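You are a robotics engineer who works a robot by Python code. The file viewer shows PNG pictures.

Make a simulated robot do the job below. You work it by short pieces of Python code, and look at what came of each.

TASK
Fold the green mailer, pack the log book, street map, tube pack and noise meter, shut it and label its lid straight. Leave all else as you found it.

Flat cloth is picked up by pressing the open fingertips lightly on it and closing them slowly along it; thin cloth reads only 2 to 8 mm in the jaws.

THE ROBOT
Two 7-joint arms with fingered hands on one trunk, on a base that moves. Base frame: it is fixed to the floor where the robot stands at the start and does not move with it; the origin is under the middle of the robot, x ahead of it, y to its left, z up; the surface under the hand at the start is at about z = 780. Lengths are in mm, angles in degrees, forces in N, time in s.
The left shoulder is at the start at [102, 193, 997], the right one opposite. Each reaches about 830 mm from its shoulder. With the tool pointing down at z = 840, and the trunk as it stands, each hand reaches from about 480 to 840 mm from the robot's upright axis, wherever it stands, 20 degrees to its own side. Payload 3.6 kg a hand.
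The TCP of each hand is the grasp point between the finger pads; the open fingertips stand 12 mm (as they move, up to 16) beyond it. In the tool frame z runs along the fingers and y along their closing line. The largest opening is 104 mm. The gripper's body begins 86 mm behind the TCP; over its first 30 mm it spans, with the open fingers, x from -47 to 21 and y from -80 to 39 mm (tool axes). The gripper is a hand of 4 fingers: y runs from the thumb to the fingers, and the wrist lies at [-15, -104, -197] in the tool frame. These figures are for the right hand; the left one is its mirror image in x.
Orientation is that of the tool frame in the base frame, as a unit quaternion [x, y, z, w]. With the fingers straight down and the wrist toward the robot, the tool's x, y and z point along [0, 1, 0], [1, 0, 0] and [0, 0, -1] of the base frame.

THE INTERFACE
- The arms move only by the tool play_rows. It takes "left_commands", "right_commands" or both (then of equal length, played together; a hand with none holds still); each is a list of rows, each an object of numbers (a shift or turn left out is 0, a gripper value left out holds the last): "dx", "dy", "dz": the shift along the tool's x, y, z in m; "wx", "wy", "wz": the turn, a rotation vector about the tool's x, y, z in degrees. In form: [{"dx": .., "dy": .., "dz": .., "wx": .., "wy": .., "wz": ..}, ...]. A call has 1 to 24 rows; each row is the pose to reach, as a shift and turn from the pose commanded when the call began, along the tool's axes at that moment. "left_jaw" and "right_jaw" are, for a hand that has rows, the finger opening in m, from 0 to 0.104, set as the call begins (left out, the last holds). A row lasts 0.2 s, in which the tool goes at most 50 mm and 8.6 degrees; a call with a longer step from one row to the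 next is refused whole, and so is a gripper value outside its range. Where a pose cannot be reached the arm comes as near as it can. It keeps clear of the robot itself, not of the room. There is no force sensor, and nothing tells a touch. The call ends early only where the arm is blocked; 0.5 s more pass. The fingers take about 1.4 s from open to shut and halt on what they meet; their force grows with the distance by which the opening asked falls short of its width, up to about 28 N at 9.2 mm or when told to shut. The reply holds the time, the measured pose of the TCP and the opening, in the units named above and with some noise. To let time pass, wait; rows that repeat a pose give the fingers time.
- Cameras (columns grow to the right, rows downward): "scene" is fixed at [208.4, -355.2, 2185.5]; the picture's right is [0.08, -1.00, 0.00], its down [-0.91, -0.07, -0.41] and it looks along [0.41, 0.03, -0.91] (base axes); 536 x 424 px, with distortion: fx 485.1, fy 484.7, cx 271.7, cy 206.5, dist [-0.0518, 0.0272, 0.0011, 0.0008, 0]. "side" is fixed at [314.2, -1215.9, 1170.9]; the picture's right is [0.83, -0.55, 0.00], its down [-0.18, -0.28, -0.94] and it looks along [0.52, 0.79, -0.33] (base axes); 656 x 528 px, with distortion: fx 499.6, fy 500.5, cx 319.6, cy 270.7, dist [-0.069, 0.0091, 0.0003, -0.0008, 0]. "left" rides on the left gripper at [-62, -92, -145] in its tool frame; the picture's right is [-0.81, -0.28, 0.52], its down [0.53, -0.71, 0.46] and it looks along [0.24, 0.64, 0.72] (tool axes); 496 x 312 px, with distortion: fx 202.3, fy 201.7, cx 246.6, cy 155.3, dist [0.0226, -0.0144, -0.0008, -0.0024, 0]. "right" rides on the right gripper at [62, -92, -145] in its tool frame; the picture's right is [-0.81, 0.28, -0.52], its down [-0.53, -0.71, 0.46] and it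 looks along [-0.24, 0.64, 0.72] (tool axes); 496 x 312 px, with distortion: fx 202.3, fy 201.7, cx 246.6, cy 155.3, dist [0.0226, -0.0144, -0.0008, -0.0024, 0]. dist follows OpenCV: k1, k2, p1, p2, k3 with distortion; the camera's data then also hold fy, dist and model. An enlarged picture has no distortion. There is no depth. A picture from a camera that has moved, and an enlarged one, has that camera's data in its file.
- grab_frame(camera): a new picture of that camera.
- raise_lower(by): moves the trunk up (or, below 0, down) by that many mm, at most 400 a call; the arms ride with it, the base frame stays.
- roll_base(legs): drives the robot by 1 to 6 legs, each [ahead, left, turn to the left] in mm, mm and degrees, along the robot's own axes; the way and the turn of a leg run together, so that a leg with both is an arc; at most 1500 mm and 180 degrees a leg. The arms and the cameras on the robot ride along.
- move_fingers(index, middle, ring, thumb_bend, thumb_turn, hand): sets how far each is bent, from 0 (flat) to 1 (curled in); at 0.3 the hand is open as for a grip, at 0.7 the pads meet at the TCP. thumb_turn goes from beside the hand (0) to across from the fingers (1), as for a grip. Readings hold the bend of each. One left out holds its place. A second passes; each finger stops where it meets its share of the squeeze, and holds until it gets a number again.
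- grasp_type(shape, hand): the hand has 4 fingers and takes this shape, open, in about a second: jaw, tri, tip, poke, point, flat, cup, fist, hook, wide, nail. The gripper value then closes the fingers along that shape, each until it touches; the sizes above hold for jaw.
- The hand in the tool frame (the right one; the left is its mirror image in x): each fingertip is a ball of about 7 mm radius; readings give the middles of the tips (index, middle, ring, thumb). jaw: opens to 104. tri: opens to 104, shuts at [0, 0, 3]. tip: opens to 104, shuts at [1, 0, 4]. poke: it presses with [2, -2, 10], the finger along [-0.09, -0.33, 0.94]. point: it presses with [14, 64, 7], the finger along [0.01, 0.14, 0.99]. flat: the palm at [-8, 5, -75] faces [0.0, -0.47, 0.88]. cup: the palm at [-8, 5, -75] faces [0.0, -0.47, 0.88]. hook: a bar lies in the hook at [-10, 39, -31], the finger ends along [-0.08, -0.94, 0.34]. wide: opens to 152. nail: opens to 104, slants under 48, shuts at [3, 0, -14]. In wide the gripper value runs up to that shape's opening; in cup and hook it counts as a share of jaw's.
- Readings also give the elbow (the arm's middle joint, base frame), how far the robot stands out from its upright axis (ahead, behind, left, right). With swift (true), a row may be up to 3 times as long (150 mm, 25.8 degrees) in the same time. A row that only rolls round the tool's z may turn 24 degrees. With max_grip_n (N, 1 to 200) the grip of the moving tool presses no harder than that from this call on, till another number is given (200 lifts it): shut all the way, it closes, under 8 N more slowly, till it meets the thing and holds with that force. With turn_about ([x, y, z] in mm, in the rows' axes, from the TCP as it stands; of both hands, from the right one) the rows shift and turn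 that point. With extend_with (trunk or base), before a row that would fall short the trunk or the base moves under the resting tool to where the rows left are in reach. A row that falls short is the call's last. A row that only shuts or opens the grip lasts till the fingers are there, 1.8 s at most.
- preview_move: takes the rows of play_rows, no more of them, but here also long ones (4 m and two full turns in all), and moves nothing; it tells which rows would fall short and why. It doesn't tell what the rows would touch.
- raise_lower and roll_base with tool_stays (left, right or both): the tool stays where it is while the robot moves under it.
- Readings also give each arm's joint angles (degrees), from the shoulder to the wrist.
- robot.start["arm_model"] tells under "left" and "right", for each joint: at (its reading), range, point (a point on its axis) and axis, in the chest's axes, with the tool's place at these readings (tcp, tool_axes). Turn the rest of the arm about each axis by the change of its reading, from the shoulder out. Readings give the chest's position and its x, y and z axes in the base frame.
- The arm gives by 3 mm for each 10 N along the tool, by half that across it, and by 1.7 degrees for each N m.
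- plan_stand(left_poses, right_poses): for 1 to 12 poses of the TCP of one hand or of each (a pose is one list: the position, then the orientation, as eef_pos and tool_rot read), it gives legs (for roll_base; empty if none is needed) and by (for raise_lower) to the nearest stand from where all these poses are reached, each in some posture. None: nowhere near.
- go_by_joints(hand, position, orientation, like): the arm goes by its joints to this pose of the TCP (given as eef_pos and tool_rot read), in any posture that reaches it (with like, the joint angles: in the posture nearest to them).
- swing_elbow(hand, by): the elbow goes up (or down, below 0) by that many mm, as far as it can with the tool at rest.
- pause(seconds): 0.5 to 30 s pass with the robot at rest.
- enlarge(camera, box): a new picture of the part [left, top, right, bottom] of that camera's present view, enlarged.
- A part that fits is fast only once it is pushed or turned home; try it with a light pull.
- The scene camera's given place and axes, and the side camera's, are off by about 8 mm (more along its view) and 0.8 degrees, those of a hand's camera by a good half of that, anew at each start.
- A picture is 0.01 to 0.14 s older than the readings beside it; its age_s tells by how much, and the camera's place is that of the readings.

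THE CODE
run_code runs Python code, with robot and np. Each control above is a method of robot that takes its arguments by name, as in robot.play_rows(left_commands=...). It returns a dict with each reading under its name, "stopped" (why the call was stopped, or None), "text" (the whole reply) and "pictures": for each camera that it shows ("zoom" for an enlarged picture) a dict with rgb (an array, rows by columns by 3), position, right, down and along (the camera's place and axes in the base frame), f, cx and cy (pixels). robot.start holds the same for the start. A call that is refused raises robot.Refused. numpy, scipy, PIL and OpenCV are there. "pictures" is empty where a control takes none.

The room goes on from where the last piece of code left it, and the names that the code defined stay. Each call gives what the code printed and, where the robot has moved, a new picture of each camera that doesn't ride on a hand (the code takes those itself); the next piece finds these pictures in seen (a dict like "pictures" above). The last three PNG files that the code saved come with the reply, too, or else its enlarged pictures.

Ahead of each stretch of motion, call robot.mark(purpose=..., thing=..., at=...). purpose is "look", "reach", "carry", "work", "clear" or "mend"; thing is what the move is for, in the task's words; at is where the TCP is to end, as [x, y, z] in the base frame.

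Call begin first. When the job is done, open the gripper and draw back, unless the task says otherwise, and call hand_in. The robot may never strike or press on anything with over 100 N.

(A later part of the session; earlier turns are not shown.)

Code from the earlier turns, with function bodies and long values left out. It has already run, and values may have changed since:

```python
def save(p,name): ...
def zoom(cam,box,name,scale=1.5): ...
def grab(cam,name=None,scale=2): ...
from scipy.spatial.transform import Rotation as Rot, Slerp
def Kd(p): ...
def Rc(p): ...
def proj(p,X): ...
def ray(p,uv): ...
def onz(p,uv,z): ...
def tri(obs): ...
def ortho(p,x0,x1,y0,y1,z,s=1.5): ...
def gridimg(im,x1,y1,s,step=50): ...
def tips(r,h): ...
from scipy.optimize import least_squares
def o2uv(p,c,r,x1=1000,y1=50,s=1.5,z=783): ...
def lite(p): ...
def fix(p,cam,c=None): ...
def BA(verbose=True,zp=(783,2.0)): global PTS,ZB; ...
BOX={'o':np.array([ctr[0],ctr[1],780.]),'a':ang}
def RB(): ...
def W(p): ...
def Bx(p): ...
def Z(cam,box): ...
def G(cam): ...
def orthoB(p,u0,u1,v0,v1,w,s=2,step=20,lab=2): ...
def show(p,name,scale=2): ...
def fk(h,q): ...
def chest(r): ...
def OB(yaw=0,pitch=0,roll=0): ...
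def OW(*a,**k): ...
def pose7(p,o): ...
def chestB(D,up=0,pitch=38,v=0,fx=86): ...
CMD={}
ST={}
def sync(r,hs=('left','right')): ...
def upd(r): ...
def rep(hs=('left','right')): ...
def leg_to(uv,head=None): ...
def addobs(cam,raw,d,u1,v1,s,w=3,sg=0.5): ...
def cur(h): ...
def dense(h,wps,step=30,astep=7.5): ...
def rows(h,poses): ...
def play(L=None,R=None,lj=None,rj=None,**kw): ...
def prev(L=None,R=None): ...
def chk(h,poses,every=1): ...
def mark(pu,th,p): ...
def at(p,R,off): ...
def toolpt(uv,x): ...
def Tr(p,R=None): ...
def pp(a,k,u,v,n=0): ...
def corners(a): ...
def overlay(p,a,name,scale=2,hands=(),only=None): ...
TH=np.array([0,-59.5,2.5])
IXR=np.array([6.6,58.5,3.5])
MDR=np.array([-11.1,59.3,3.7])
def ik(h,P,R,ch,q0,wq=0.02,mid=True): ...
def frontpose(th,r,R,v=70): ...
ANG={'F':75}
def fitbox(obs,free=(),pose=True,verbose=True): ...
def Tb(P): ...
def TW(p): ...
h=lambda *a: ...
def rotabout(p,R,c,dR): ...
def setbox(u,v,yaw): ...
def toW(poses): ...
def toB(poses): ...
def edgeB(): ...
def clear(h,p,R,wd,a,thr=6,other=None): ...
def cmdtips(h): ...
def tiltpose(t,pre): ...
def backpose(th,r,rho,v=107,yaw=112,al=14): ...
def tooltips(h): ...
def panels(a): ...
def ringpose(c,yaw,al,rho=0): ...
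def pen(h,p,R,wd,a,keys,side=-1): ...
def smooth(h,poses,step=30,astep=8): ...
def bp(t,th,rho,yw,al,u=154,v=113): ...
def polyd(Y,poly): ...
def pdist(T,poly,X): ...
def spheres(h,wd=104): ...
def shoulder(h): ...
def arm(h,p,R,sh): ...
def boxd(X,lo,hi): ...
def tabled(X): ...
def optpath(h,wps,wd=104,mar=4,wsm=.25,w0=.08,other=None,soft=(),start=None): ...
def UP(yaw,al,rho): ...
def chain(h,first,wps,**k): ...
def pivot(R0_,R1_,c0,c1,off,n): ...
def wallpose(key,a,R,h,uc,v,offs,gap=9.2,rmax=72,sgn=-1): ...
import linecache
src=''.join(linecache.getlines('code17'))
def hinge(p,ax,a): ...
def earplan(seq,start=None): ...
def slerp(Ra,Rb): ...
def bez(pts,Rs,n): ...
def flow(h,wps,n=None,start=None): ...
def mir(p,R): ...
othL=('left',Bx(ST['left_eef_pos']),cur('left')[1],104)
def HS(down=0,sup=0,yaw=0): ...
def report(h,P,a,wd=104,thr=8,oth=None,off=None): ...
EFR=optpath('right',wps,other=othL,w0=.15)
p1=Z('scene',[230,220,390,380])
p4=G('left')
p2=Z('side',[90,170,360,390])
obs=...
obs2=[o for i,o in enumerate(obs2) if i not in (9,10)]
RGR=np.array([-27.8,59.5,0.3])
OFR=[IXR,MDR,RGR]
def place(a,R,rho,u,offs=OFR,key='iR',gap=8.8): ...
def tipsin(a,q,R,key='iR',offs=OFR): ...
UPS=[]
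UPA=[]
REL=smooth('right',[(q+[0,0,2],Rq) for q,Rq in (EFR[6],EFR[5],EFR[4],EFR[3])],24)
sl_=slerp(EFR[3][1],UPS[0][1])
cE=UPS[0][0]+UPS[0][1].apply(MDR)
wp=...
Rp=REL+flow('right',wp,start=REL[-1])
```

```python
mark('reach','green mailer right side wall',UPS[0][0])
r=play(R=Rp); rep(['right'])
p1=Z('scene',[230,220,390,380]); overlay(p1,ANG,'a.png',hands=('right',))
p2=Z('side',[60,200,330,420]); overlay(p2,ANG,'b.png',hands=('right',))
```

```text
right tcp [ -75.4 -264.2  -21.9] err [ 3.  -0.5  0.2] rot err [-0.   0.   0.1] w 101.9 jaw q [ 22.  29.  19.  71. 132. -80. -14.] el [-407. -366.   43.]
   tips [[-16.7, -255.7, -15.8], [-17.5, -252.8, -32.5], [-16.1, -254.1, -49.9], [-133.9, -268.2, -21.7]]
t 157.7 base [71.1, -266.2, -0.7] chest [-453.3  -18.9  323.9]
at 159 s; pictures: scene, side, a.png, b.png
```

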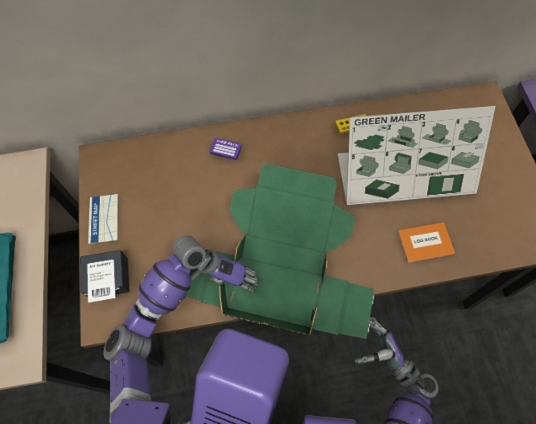

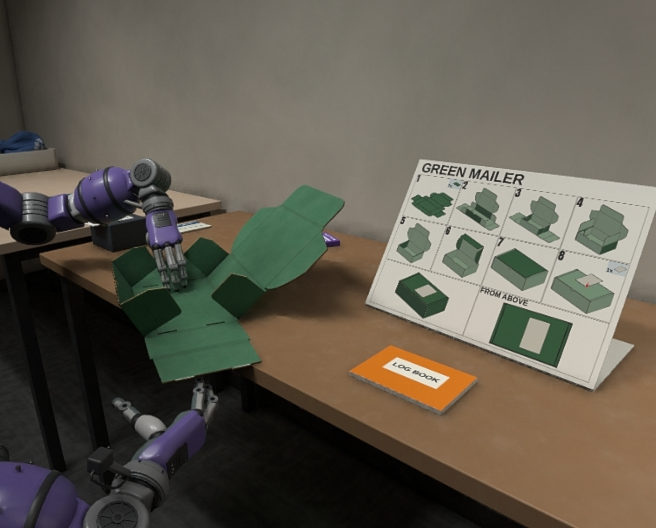

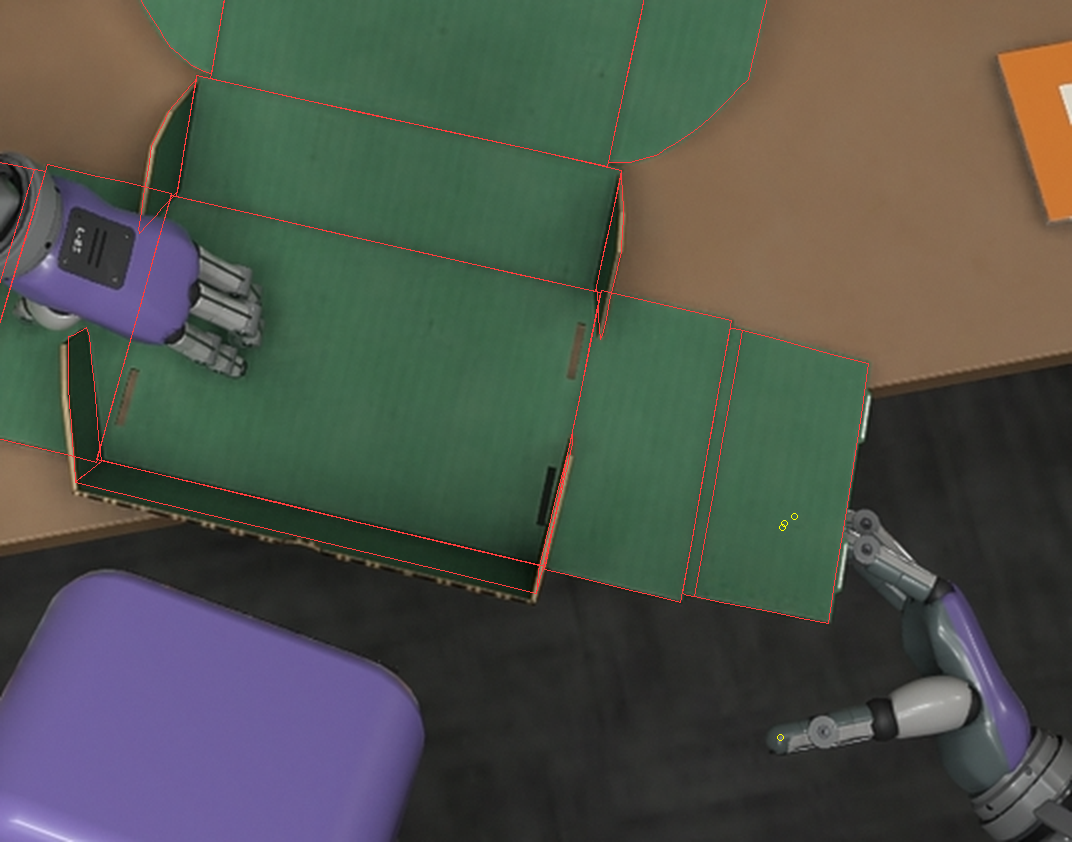

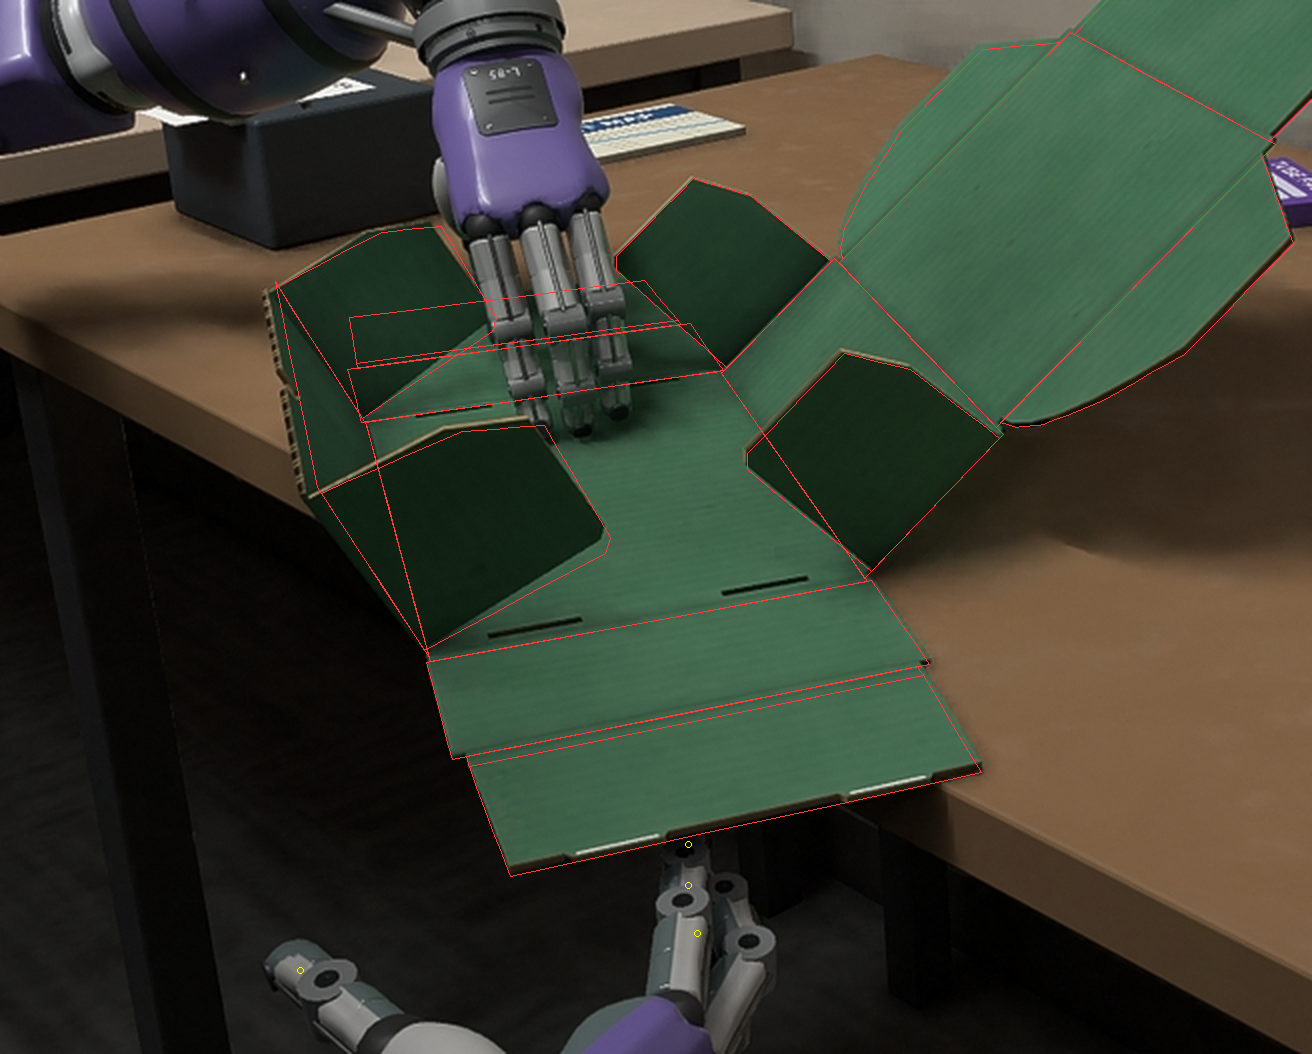

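```python
ANG.update(F=63.5)
mark('work','green mailer right side wall',UPS[-1][0])
r=play(R=smooth('right',UPS,21)); rep()
a=dict(ANG,oR=88,iR=26)
p1=Z('scene',[230,220,390,380]); overlay(p1,a,'a.png',hands=('right',))
p2=Z('side',[60,170,330,390]); overlay(p2,a,'b.png',hands=('right',))
p4=G('left'); overlay(p4,a,'d.png',hands=('right',),only=['base','F','oR','iR','eBR','eFR'])
```

```text
left tcp [ -8.9 123.5  15.9] err [ 1.8 -2.   4.1] rot err [-1.7 -0.8  0.1] w 96.1 jaw q [ 78.  26. -36.  88.  76. -91. -57.] el [-258.  325.  127.]
   tips [[-13.1, 64.3, 10.6], [3.4, 65.2, 10.4], [20.6, 65.9, 16.3], [-9.7, 183.0, 16.6]]
right tcp [ -70.3 -128.9  127.4] err [ 0.7 -0.5 -1.4] rot err [ 0.1  0.1 -0.3] w 103.1 jaw q [ 13.  55.  11. 129.  97. -35.  37.] el [-405. -469.  141.]
   tips [[-24.4, -117.3, 129.7], [-11.7, -123.3, 115.6], [-9.5, -132.5, 100.9], [-128.7, -132.7, 126.6]]
t 162.2 base [71.1, -266.2, -0.7] chest [-453.2  -18.9  323.5]
at 164 s; pictures: scene, side, a.png, b.png, d.png
```

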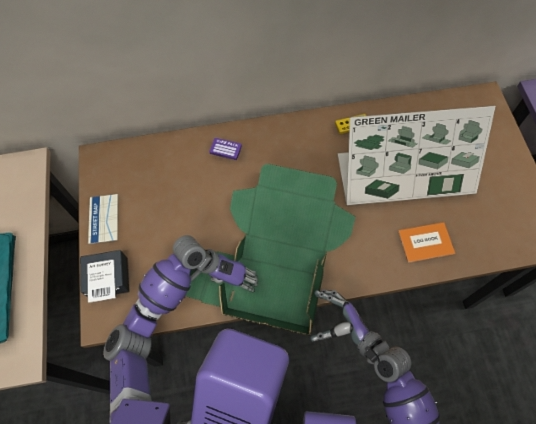

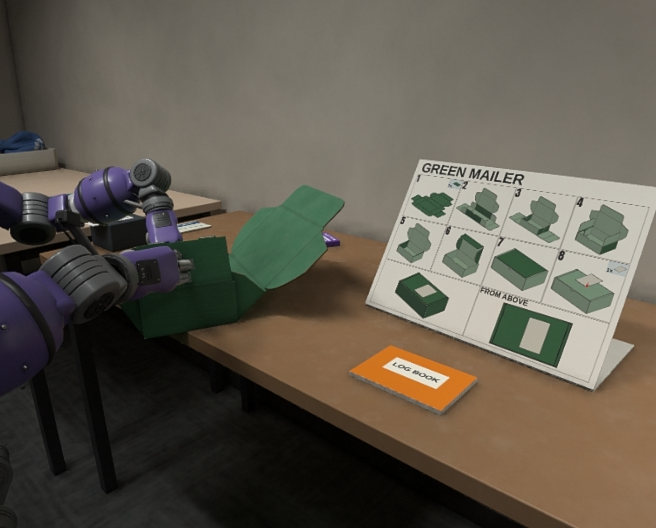

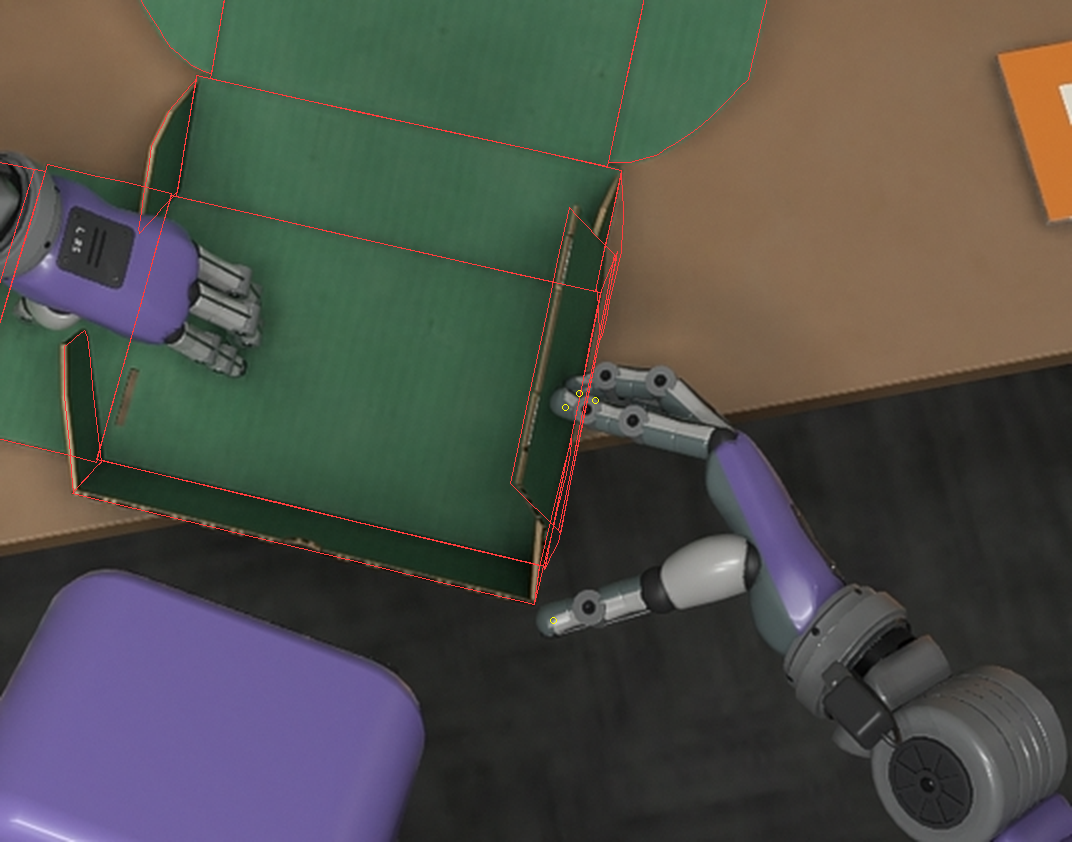

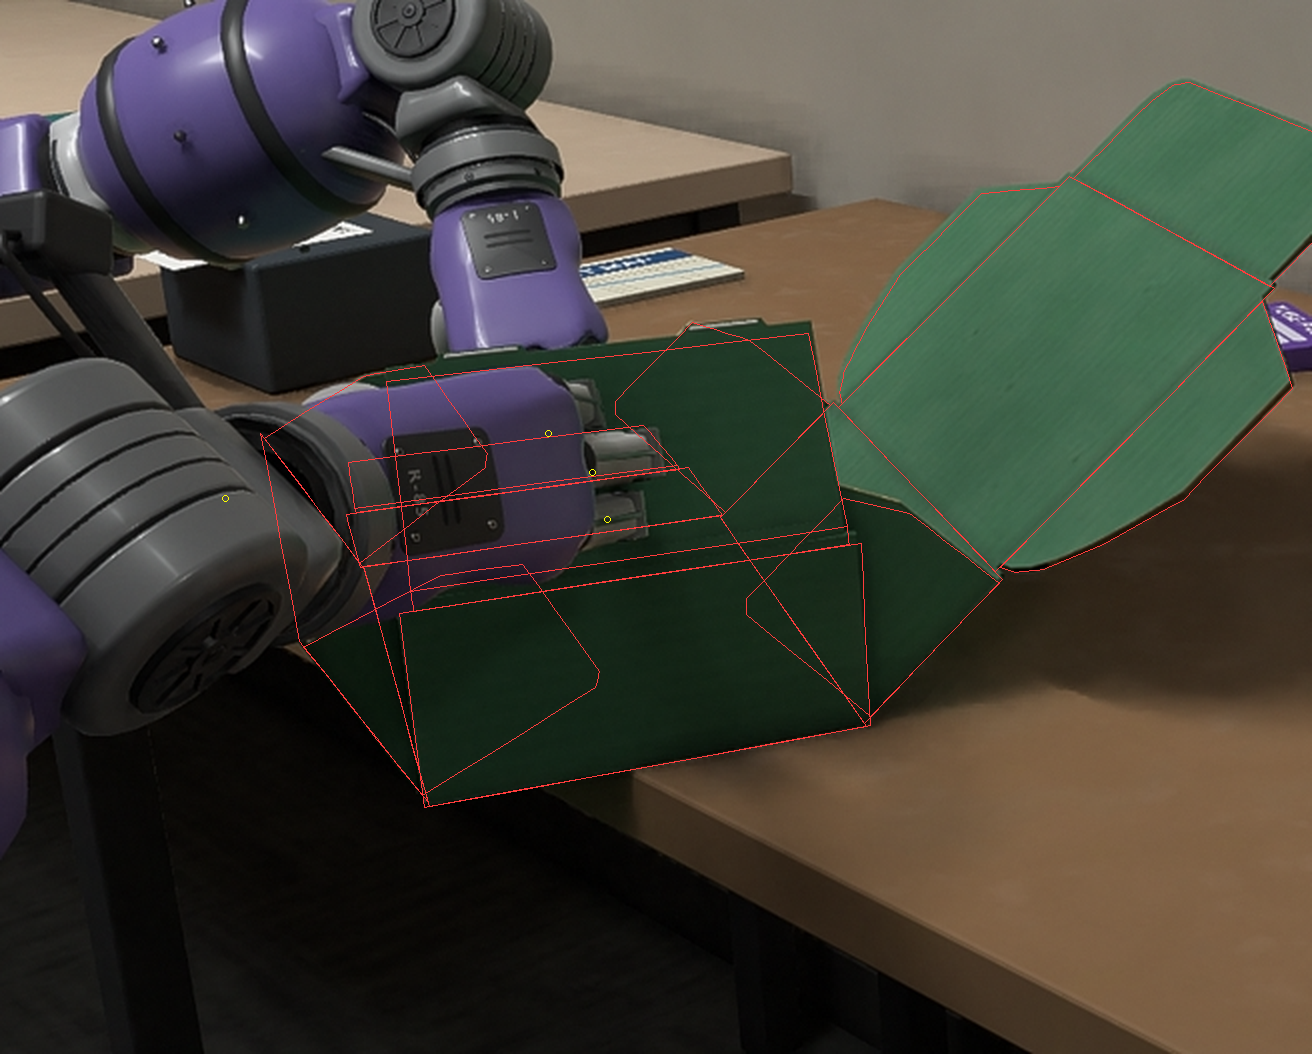

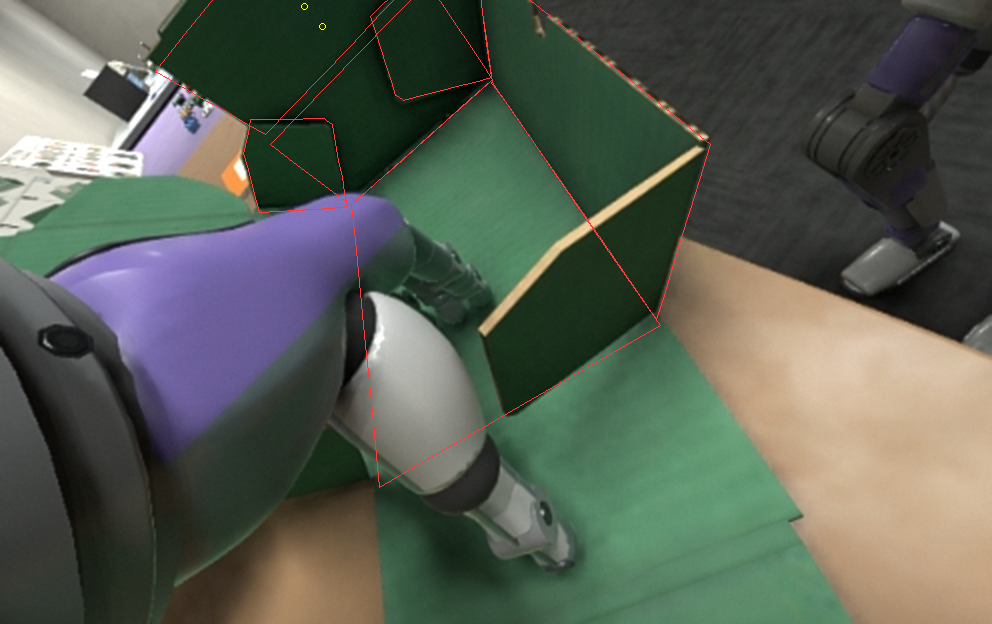

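```python
fitbox([(p2,h(811,322),'iR',73.3,-280.6,0),(p2,h(861,544),'oR',80.5,-201.5,-1.5),(p2,h(400,614),'oR',-80.5,-201.5,-1.5),(p1,h(576,207),'iR',73.3,-280.6,0),(p1,h(519,484),'iR',-73.3,-280.6,0),(p1,h(534,602),'F',-155,-123.3,0),(p2,h(1293,384),'dR',279,-180,0)],['oR','iR','F','B'],pose=False)
x,y,hd=ST['robot x, y, heading']; ax=Bx([x,y,780]); print(ax,hd-BOX['a'])
def shs(turn,back=0,up=0):
    o={}
    for hh in('left','right'):
        s=shoulder(hh); d=Rot.from_euler('z',turn,degrees=True).apply(s-ax); o[hh]=ax+d+[-back,0,up]
    return o
print(shs(-18))
def solveR(a,thw,thv,u,rho=33,flat=0,thoff=TH):
    def f_(x):
        R=HS(*x); q,_=place(a,R,rho,u); Y=tipsin(a,q,R); t=q+R.apply(thoff)
        return [Y[2,2]-Y[0,2]-flat,t[2]-thw,t[1]-thv]
    s=least_squares(f_,[min(90,a['iR']),-20,10],x_scale=5,diff_step=1e-3); R=HS(*s.x); return place(a,R,rho,u),s.x.round()
S=shs(-18)
for al,thw,thv in[(40,75,-140),(52,50,-108),(52,50,-90),(60,50,-105),(90,58,-100),(115,58,-85),(135,56,-75)]:
    a=dict(ANG,oR=88,iR=al,B=88,eBR=90,eFR=90,F=63.5 if al<61 else 88); (q,R),xx=solveR(a,thw,thv,-18,flat=0 if al<100 else (al-95)*.55)
    wr,el,D,q6,ball=arm('right',q,R,S['right']); print(al,xx,q.round(),'th',(q+R.apply(TH)).round(),'wr',wr.round(),int(D),int(q6),clear('right',q,R,104,a,5),tipsin(a,q,R).round()[:,:2].tolist())
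```

```text
box in table frame [-37.5 -41.8   0. ] yaw -23.71 {'F': 64.5, 'tilt': 0.0, 'B': 41.2, 'lid': -0.8, 'oL': 0.0, 'eBL': 85.2, 'rx': 0.0, 'ry': 0.0, 'dz': 0.0, 'eBR': 84.4, 'oR': 90.5, 'eFR': 88.0, 'eFL': 71.8, 'iR': 17.6} res mm [-0.2  2.6 -0.4 -1.  -0.3 -1.   0.4  0.4 -0.3  0.2  0.4  0.1 -0.7  0.7]
[-515.6  -29.9    0. ] 8.050513179661348
{'left': array([-403.2,  148.1,  312.6]), 'right': array([-469.4, -231.4,  312.6])}
40 [ 35. -24.  16.] [ -75. -127.  101.] th [-127. -140.   75.] wr [-159. -328.  151.] 363 39 iR/md0:0 [[-27.0, 48.0], [-18.0, 33.0], [-10.0, 18.0]]
52 [ 39. -35.   4.] [ -73. -106.   86.] th [-121. -108.   50.] wr [-211. -279.  119.] 326 14 F/th1:-1 eFR/th1:-0 iR/md0:0 [[-27.0, 48.0], [-18.0, 33.0], [-11.0, 18.0]]
52 [ 36. -35.  -6.] [-72. -97.  86.] th [-119.  -90.   50.] wr [-235. -248.  110.] 310 11 F/th1:1 eFR/th1:5 iR/md0:0 [[-26.0, 49.0], [-18.0, 33.0], [-13.0, 17.0]]
60 [ 48. -33.   5.] [ -74. -102.   84.] th [-122. -105.   50.] wr [-221. -259.  143.] 301 23 F/th1:1 eFR/th1:2 iR/md0:0 [[-26.0, 49.0], [-18.0, 33.0], [-12.0, 17.0]]
90 [ 82. -18.  10.] [-77. -91.  78.] th [-132. -100.   58.] wr [-226. -159.  231.] 267 81 iR/md0:0 [[-22.0, 50.0], [-18.0, 33.0], [-15.0, 16.0]]
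115 [ 89. -11.   4.] [-78. -81.  72.] th [-135.  -85.   58.] wr [-215. -110.  245.] 289 99 iR/rg0:-0 [[-20.0, 49.0], [-18.0, 33.0], [-17.0, 16.0]]
135 [88. -8. -0.] [-77. -75.  66.] th [-136.  -75.   56.] wr [-207.  -97.  247.] 302 102 iR/rg0:-0 [[-19.0, 45.0], [-18.0, 33.0], [-18.0, 19.0]]
at 164 s; pictures: none, as the robot has not moved
```

```python
mark('reach','green mailer back wall (stand)',cur('left')[0])
c0={hh:CMD[hh] for hh in CMD}
r=upd(robot.roll_base(legs=[[0,0,-18]],tool_stays='both')); print(r['text'][:600]); rep()
print(shoulder('left'),shoulder('right'))
p1=Z('scene',[190,220,370,370]); overlay(p1,ANG,'a.png',hands=('right',))
p2=Z('side',[60,170,330,390]); overlay(p2,ANG,'b.png',hands=('right',))
```

```text
t: 167.8
left_eef_pos: [595.8, -191.6, 795.9]
left_tool_rot: [0.997, -0.066, 0.024, -0.01]
left_grip_width: 95.3
left_shape: jaw
left_bend: [0.3, 0.31, 0.3, 0.35, 0.97]
left_fingertips: [[-5.9, 59.2, 3.6], [10.8, 58.2, 4.5], [28.1, 58.3, -0.4], [0.6, -59.5, 0.7]]
left_joint angles: [58.9, 50.2, -18.9, 103.6, 84.4, -85.0, -52.6]
left_elbow: [391.4, 77.7, 916.4]
right_eef_pos: [496.3, -431.0, 908.3]
right_tool_rot: [0.594, 0.562, 0.417, -0.398]
right_grip_width: 104.1
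right_shape: jaw
right_bend: [0.3, 0.3, 0.3, 0.3, 0.97]
right_fingertips: [[5.9, 59.0, 3.0], [-11.2, 58.8, 3.7], [-28.2, 60.1, -0
left tcp [ -8.4 123.7  15.9] err [ 2.2 -1.8  4.1] rot err [-1.7 -0.7 -0.2] w 95.3 jaw q [ 59.  50. -19. 104.  84. -85. -53.] el [-251.  359.  136.]
   tips [[-12.9, 64.5, 10.7], [3.8, 65.9, 10.6], [20.9, 66.0, 16.3], [-9.0, 183.2, 16.6]]
right tcp [ -70.3 -128.   128.3] err [ 0.7  0.3 -0.5] rot err [ 0.3  0.3 -0.3] w 104.1 jaw q [ 51.  42. -24. 119.  87. -46.  42.] el [-405. -443.   93.]
   tips [[-12.1, -117.4, 132.6], [-11.8, -122.4, 116.3], [-9.7, -131.6, 101.5], [-128.7, -131.9, 127.7]]
t 167.8 base [68.9, -265.9, -18.6] chest [-451.9  -38.9  322.6]
[-402.1  147.9  311.8] [-468.7 -231.5  311.6]
at 169 s; pictures: scene, side, a.png, b.png
```

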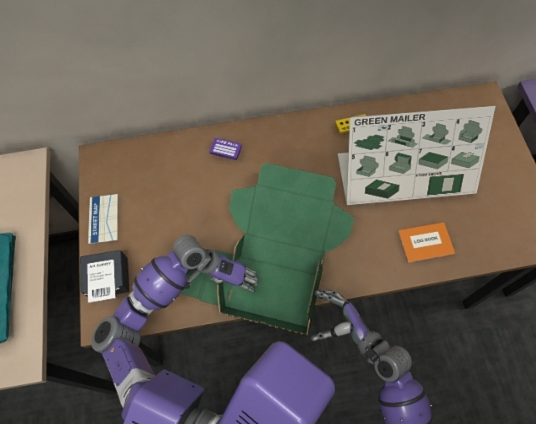

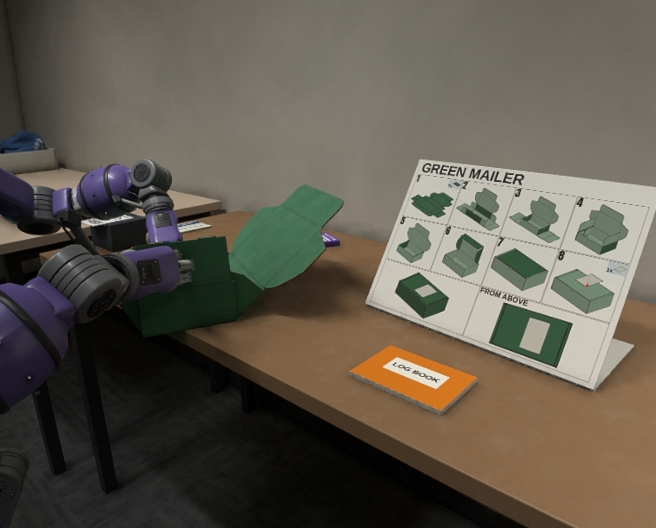

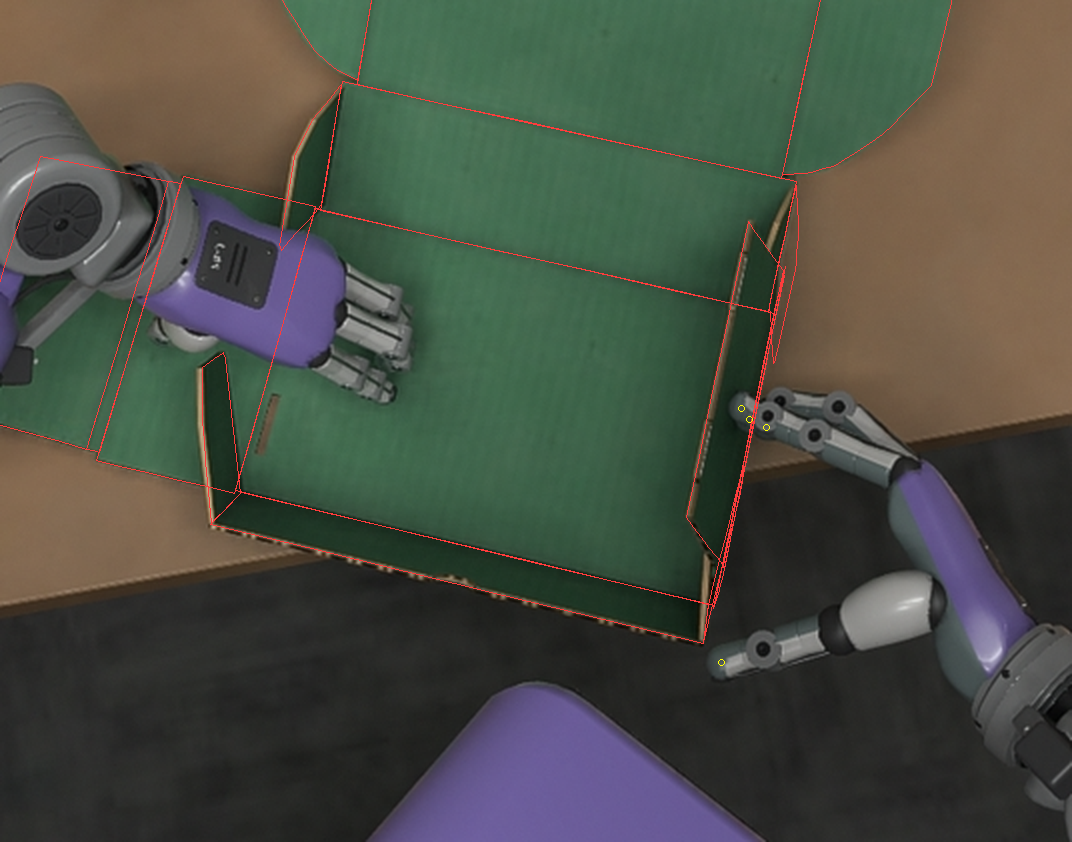

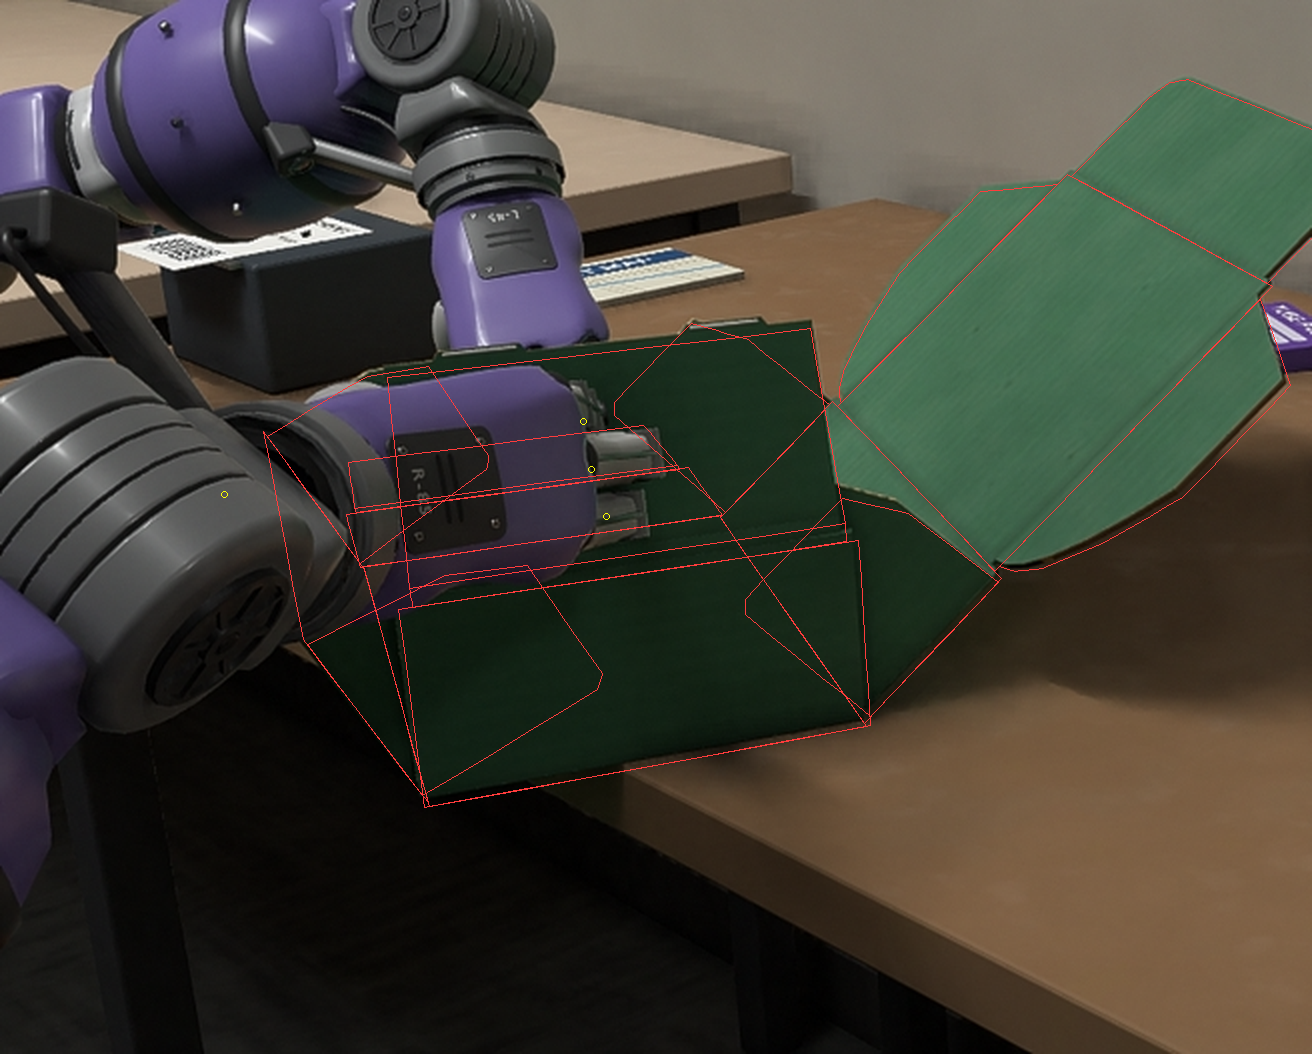

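```python
def aim(h):
    "commanded pose as the robot holds it, from a preview of a zero row"
    import re
    t=robot.preview_move(**{h+'_commands':[{'dx':0.0}]})['text']; T=np.array(eval(re.search(r'\[\[.*\]\]',t).group(0)))
    mine=CMD[h][0]+CMD[h][1].apply(np.array(ST[h+'_fingertips'])); return (Bx(T)-Bx(mine)).round(1)
print(aim('left')); print(aim('right'))
ANG.update(oR=90,iR=18)
def earpose(B,lam,r_=44,s_=46,e=None):
    a=dict(ANG,B=B); 
    if e is not None: a['eBL']=e
    c=pp(a,'eBL',79+r_,123.3+s_,0); Rr=Rot.from_euler('y',lam,degrees=True)*OB(-90+ (90-a['eBL']))
    return at(c,Rr,[0,0,3.5]),Rr
oth=('right',Bx(ST['right_eef_pos']),cur('right')[1],104)
for B,lam in[(41.2,15),(65,-8.8),(88.5,-32.3)]:
    q,Rq=earpose(B,lam); a=dict(ANG,B=B); report('left',[(q,Rq)],a,wd=3,oth=oth); print(tipsin(a,q,Rq,'eBL',[np.array(o,float) for o in([-6,7,4],[11,7,4],[27,8,0],[0,-8,3])]).round()+[-79,85,0])
```

```text
[[ 1.9 -2.6  6.1]
 [ 2.3 -3.4  5.4]
 [ 2.3 -2.8  4.9]
 [ 1.2 -2.3  1.8]]
[[ 0.4 -0.8 -1.3]
 [-0.3  0.3 -1. ]
 [-0.1 -0.2 -1.3]
 [-0.3  0.3  0.1]]
0 [ 83. 127.  69.] [98. 69. 60.] D 551 q6 102 ballT 164 eBL/rg0:-3
[[41. 50.  8.]
 [50. 36.  5.]
 [62. 25.  4.]
 [44. 47. -8.]]
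0 [ 56. 127.  64.] [73. 69. 63.] D 444 q6 86 ballT 146 eBL/rg0:-3
[[41. 50.  8.]
 [50. 36.  5.]
 [62. 25.  4.]
 [44. 47. -8.]]
0 [ 32. 127.  50.] [49. 69. 55.] D 357 q6 67 ballT 105 eBL/rg0:-3
[[41. 50.  8.]
 [50. 36.  5.]
 [62. 25.  4.]
 [44. 47. -8.]]
at 171 s; pictures: scene, side
```

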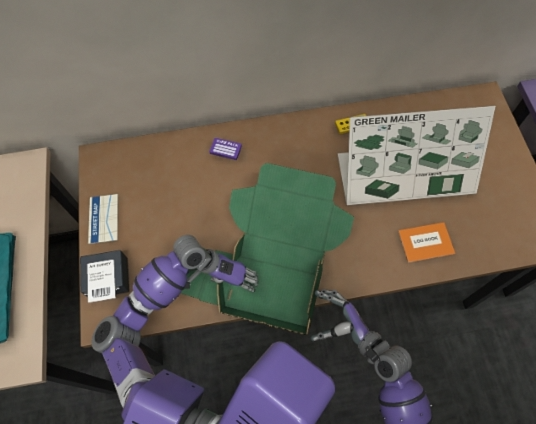

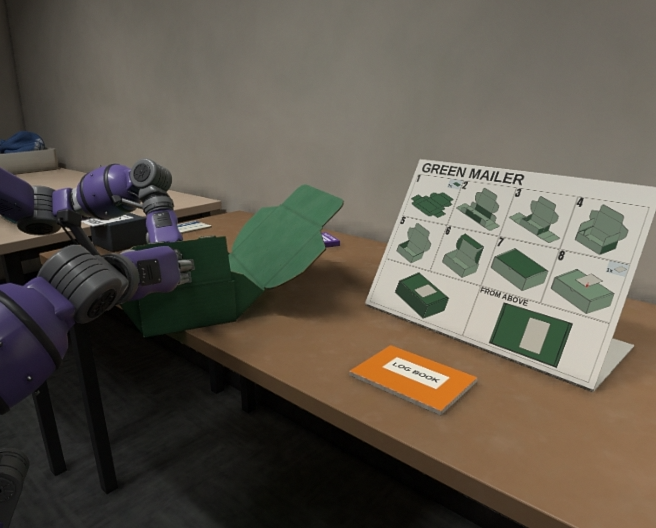

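```python
sync(ST)
Mf=Rot.from_matrix(panels(dict(ANG,B=90,eBL=90))['eBL'][0][:3,:3]); Rrel=Mf.inv()*(Rot.from_euler('x',1.5,degrees=True)*Rot.from_euler('y',-34,degrees=True)*OB(-90))
def earpose(B,e,r_=43,s_=47):
    a=dict(ANG,B=B,eBL=e); Rr=Rot.from_matrix(panels(a)['eBL'][0][:3,:3])*Rrel
    return at(pp(a,'eBL',79+r_,123.3+s_,0),Rr,[0,-0.5,3.5]),Rr
qE,RE=earpose(41.2,86.5); p0,R0_=cur('left'); sl_=slerp(R0_,RE)
L=flow('left',[(p0+[2,0,18],sl_(.05)),(np.array([28,125,60.]),sl_(.5)),(qE,RE)],n=6)
report('left',L,ANG,wd=[95,80,65,50,40,40],oth=oth); prev(L=L+[earpose(b,88) for b in (50,60,70,80,88)])
mark('reach','green mailer back-left ear',qE)
r=play(L=L,lj=36); rep()
p1=Z('scene',[190,220,370,370]); overlay(p1,ANG,'a.png',hands=('left',))
p2=Z('side',[60,170,330,390]); overlay(p2,ANG,'b.png',hands=('left',))
p4=G('left'); overlay(p4,ANG,'d.png',hands=('left',),only=['base','F','eFL','eBL','B'])
```

```text
0 [ -6. 124.  35.] [ 7. 65. 30.] D 418 q6 92 ballT 122 
1 [  6. 124.  49.] [17. 65. 44.] D 441 q6 95 ballT 135 
2 [ 24. 125.  59.] [35. 66. 53.] D 472 q6 98 ballT 145 
3 [ 42. 125.  64.] [51. 66. 58.] D 501 q6 101 ballT 151 
4 [ 61. 126.  67.] [69. 66. 62.] D 531 q6 103 ballT 157 
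5 [ 81. 126.  69.] [88. 66. 63.] D 563 q6 105 ballT 163 
every row is in reach
left fingertips at the last pose, as now bent (base frame): [[621.0, -255.0, 821.0], [635.0, -258.0, 830.0], [648.0, -260.0, 842.0], [647.0, -139.0, 829.0]]
left tcp [ 81.3 123.4  67.7] err [-0.  -2.3 -1. ] rot err [-0.1  0.  -0.3] w 34.9 jaw q [  94.   33.  -31.   51.   86. -108.  -67.] el [-130.  259.  205.]
   tips [[73.3, 101.7, 66.6], [88.8, 98.5, 62.0], [105.4, 96.0, 62.0], [82.1, 146.2, 64.8]]
right tcp [ -69.9 -127.9  128.1] err [ 0.4  0.2 -0.2] rot err [-0.2  0.1  0.2] w 104.1 jaw q [ 52.  42. -24. 119.  88. -46.  41.] el [-405. -443.   93.]
   tips [[-11.7, -117.0, 132.3], [-11.5, -122.2, 116.0], [-9.3, -131.3, 101.3], [-128.3, -131.9, 127.6]]
t 175.2 base [68.9, -265.9, -18.6] chest [-453.   -41.3  324.4]
at 175 s; pictures: scene, side, a.png, b.png, d.png
```

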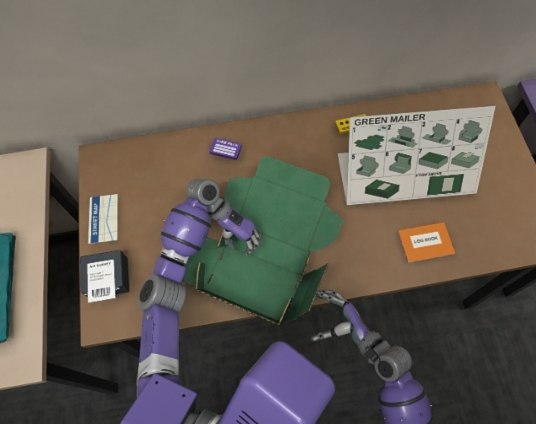

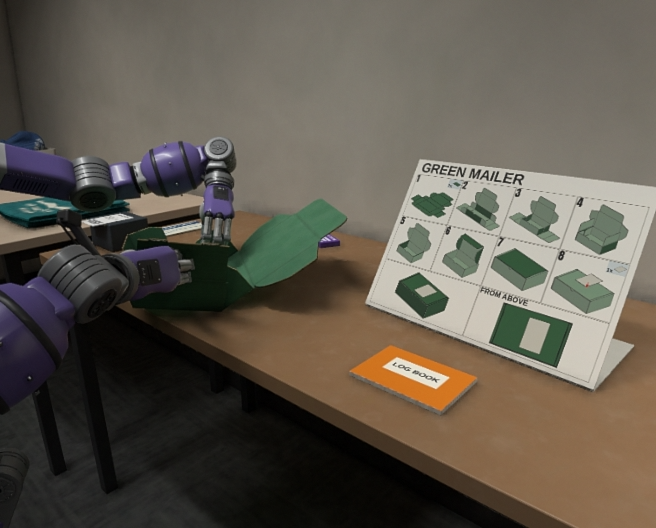

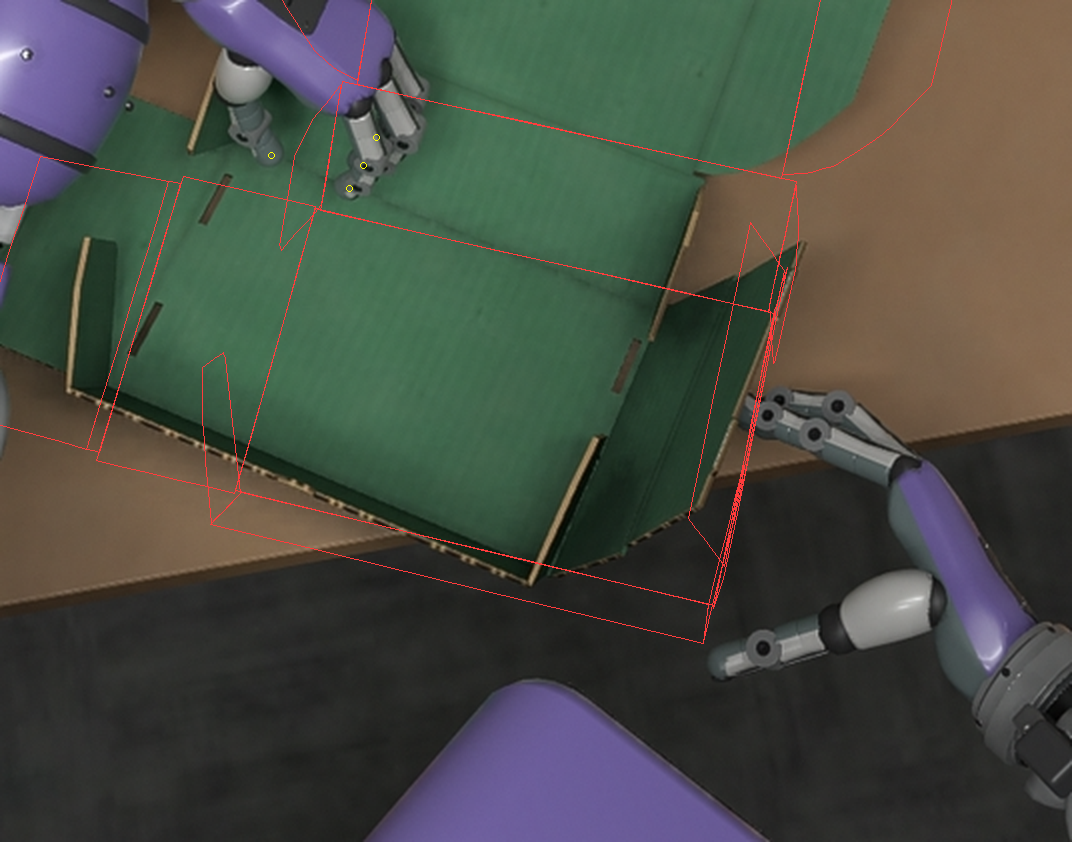

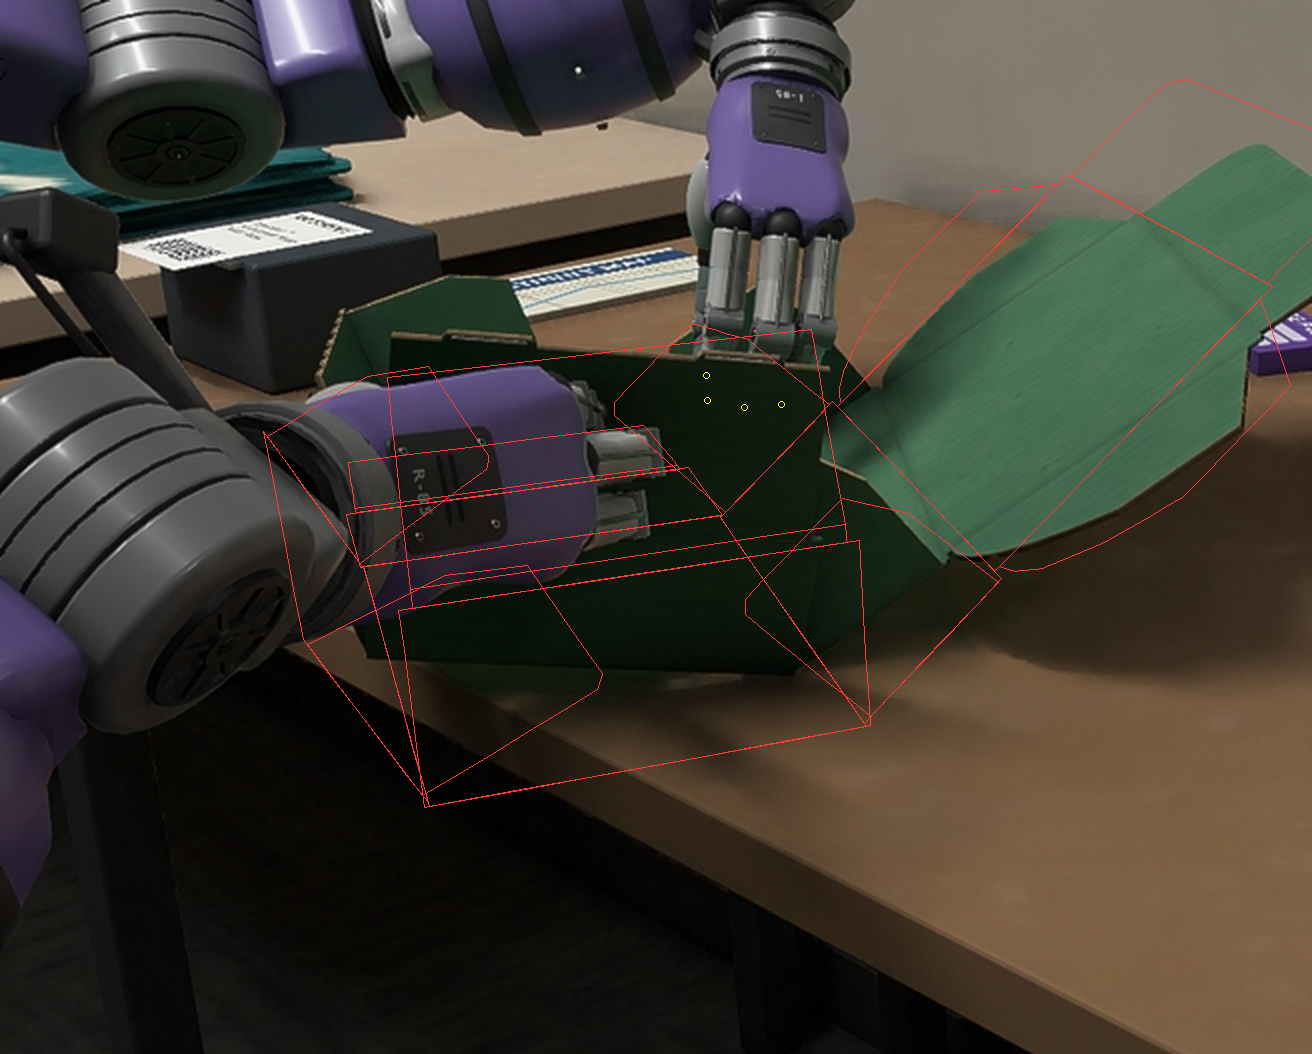

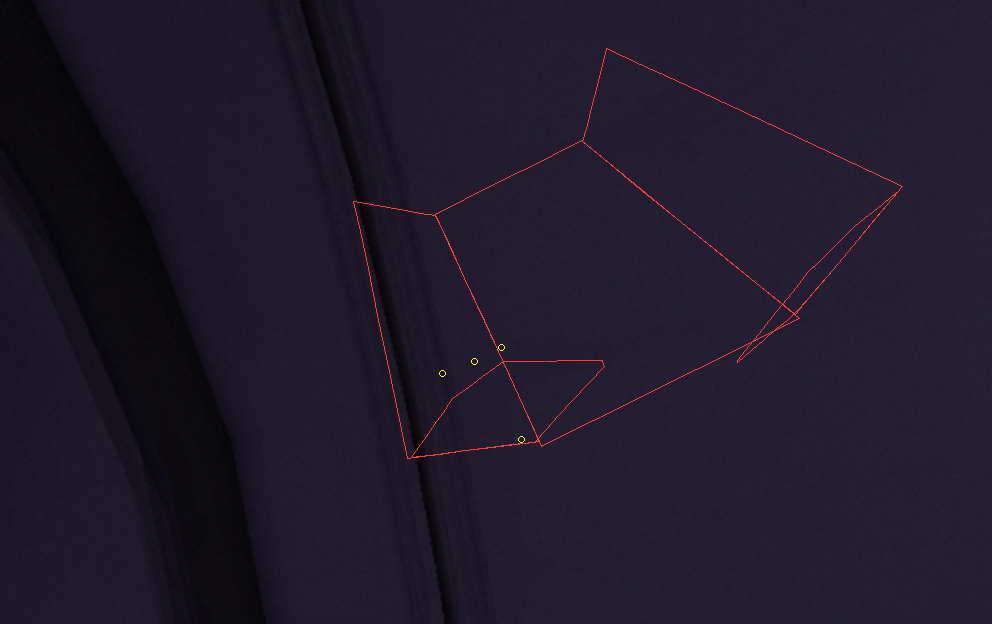

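```python
obs=[(p1,h(215,199),'base',42,119.3),(p1,h(146,329),'base',-42,119.3),(p1,h(626,366),'base',42,-119.3),(p1,h(70,389),'F',-155,123.3,0),(p1,h(532,583),'F',-155,-123.3,0),(p1,h(87,238),'eFL',-137,197.4,0),(p1,h(597,437),'eFR',-137,-197.4,0),
(p1,h(804,243),'iR',73.3,-280.6,0),(p1,h(698,507),'iR',-73.3,-280.6,0),(p1,h(626,552),'oR',-80.5,-201.5,0),(p1,h(699,175),'B',154.5,-123.3,0),(p1,h(192,151),'eBL',87,197.4,0),(p1,h(853,104),'dR',222,-180,0),(p1,h(652,340),'eBR',87,-197.4,0),
(p2,h(368,657),'oR',-80.5,-126.5,-1),(p2,h(796,674),'oR',80.5,-126.5,-1),(p2,h(391,334),'iR',-73.3,-280.6,0),(p2,h(829,368),'iR',73.3,-280.6,0),(p2,h(342,311),'F',-155,123.3,0),(p2,h(510,279),'eFL',-137,197.4,0),(p2,h(1245,428),'dR',279,-180,0),(p2,h(948,563),'B',154.5,-123.3,0)]
ANG.update(oR=60,iR=8,ry=10,rx=0,dz=12)
fitbox(obs,['rx','ry','dz','F','B','oR','iR','eFL','eFR','eBL','eBR'])
overlay(p1,ANG,'a.png',hands=('left','right')); overlay(p2,ANG,'b.png',hands=('left','right')); rep()
print(corners(ANG)['base'].round(), corners(ANG)['iL'].round(),corners(ANG)['tuck'].round())
for hh,wd in(('left',35),('right',104)): print(clear(hh,Bx(ST[hh+'_eef_pos']),cur(hh)[1],wd,ANG,10))
print(edgeB(),shoulder('left'),shoulder('right'))
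```

```text
box in table frame [-2.4 17.1  0. ] yaw -32.99 {'F': 64.7, 'tilt': 0.0, 'B': 41.4, 'lid': -0.8, 'oL': 0.0, 'eBL': 86.7, 'rx': -0.1, 'ry': 9.1, 'dz': 13.2, 'eBR': 84.3, 'oR': 64.7, 'eFR': 87.8, 'eFL': 71.2, 'iR': 5.8} res mm [ 0.4  0.5 -0.3  0.7  0.3 -0.4 -2.  -0.6 -0.4  0.2  0.2  0.1 -0.2  0.3 -0.4 -1.   0.3 -0.6 -1.1  1.6  3.5  2.7  0.1 -0.3 -1.1 -2.   1.  -2.7 -1.2  1.1  0.5
  0.9  0.5  0.8  0.3  0.7  0.9 -1.7 -0.8  0.5 -1.3 -0.6  0.1 -0.8]
left tcp [62.9 66.5 67.7] err [ 0.4 -2.2 -1. ] rot err [-0.1  0.  -0.3] w 34.9 jaw q [  94.   33.  -31.   51.   86. -108.  -67.] el [-168.  166.  205.]
   tips [[58.5, 43.7, 66.6], [74.3, 43.1, 62.0], [91.1, 43.3, 62.0], [60.1, 89.0, 64.8]]
right tcp [ -45.8 -206.   128.1] err [ 0.3  0.2 -0.2] rot err [-0.2  0.   0.2] w 104.1 jaw q [ 52.  42. -24. 119.  88. -46.  41.] el [-326. -571.   93.]
   tips [[9.9, -185.9, 132.3], [11.0, -190.9, 116.0], [14.6, -199.6, 101.3], [-102.8, -219.3, 127.6]]
t 175.2 base [68.9, -265.9, -18.6] chest [-437.8 -182.2  324.4]
[[ -78. -126.   28.]
 [  78. -127.    3.]
 [  78.  126.    2.]
 [ -78.  127.   27.]] [[-75. 208.  26.]
 [ 75. 208.   2.]
 [ 73. 281.   3.]
 [-72. 281.  26.]] [[ 274. -110.  124.]
 [ 319. -110.  151.]
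 [ 328. -105.  157.]
 [ 333.  -93.  160.]
 [ 333.   93.  159.]
 [ 328.  105.  157.]
 [ 319.  110.  151.]
 [ 274.  110.  123.]]

iR/ix0:-0
(array([-70.1, -65.9,   0. ]), array([-0.5,  0.8,  0. ]), array([0.8, 0.5, 0. ])) [-418.7   10.2  313.5] [-423.4 -375.   313.5]
at 175 s; pictures: a.png, b.png
```

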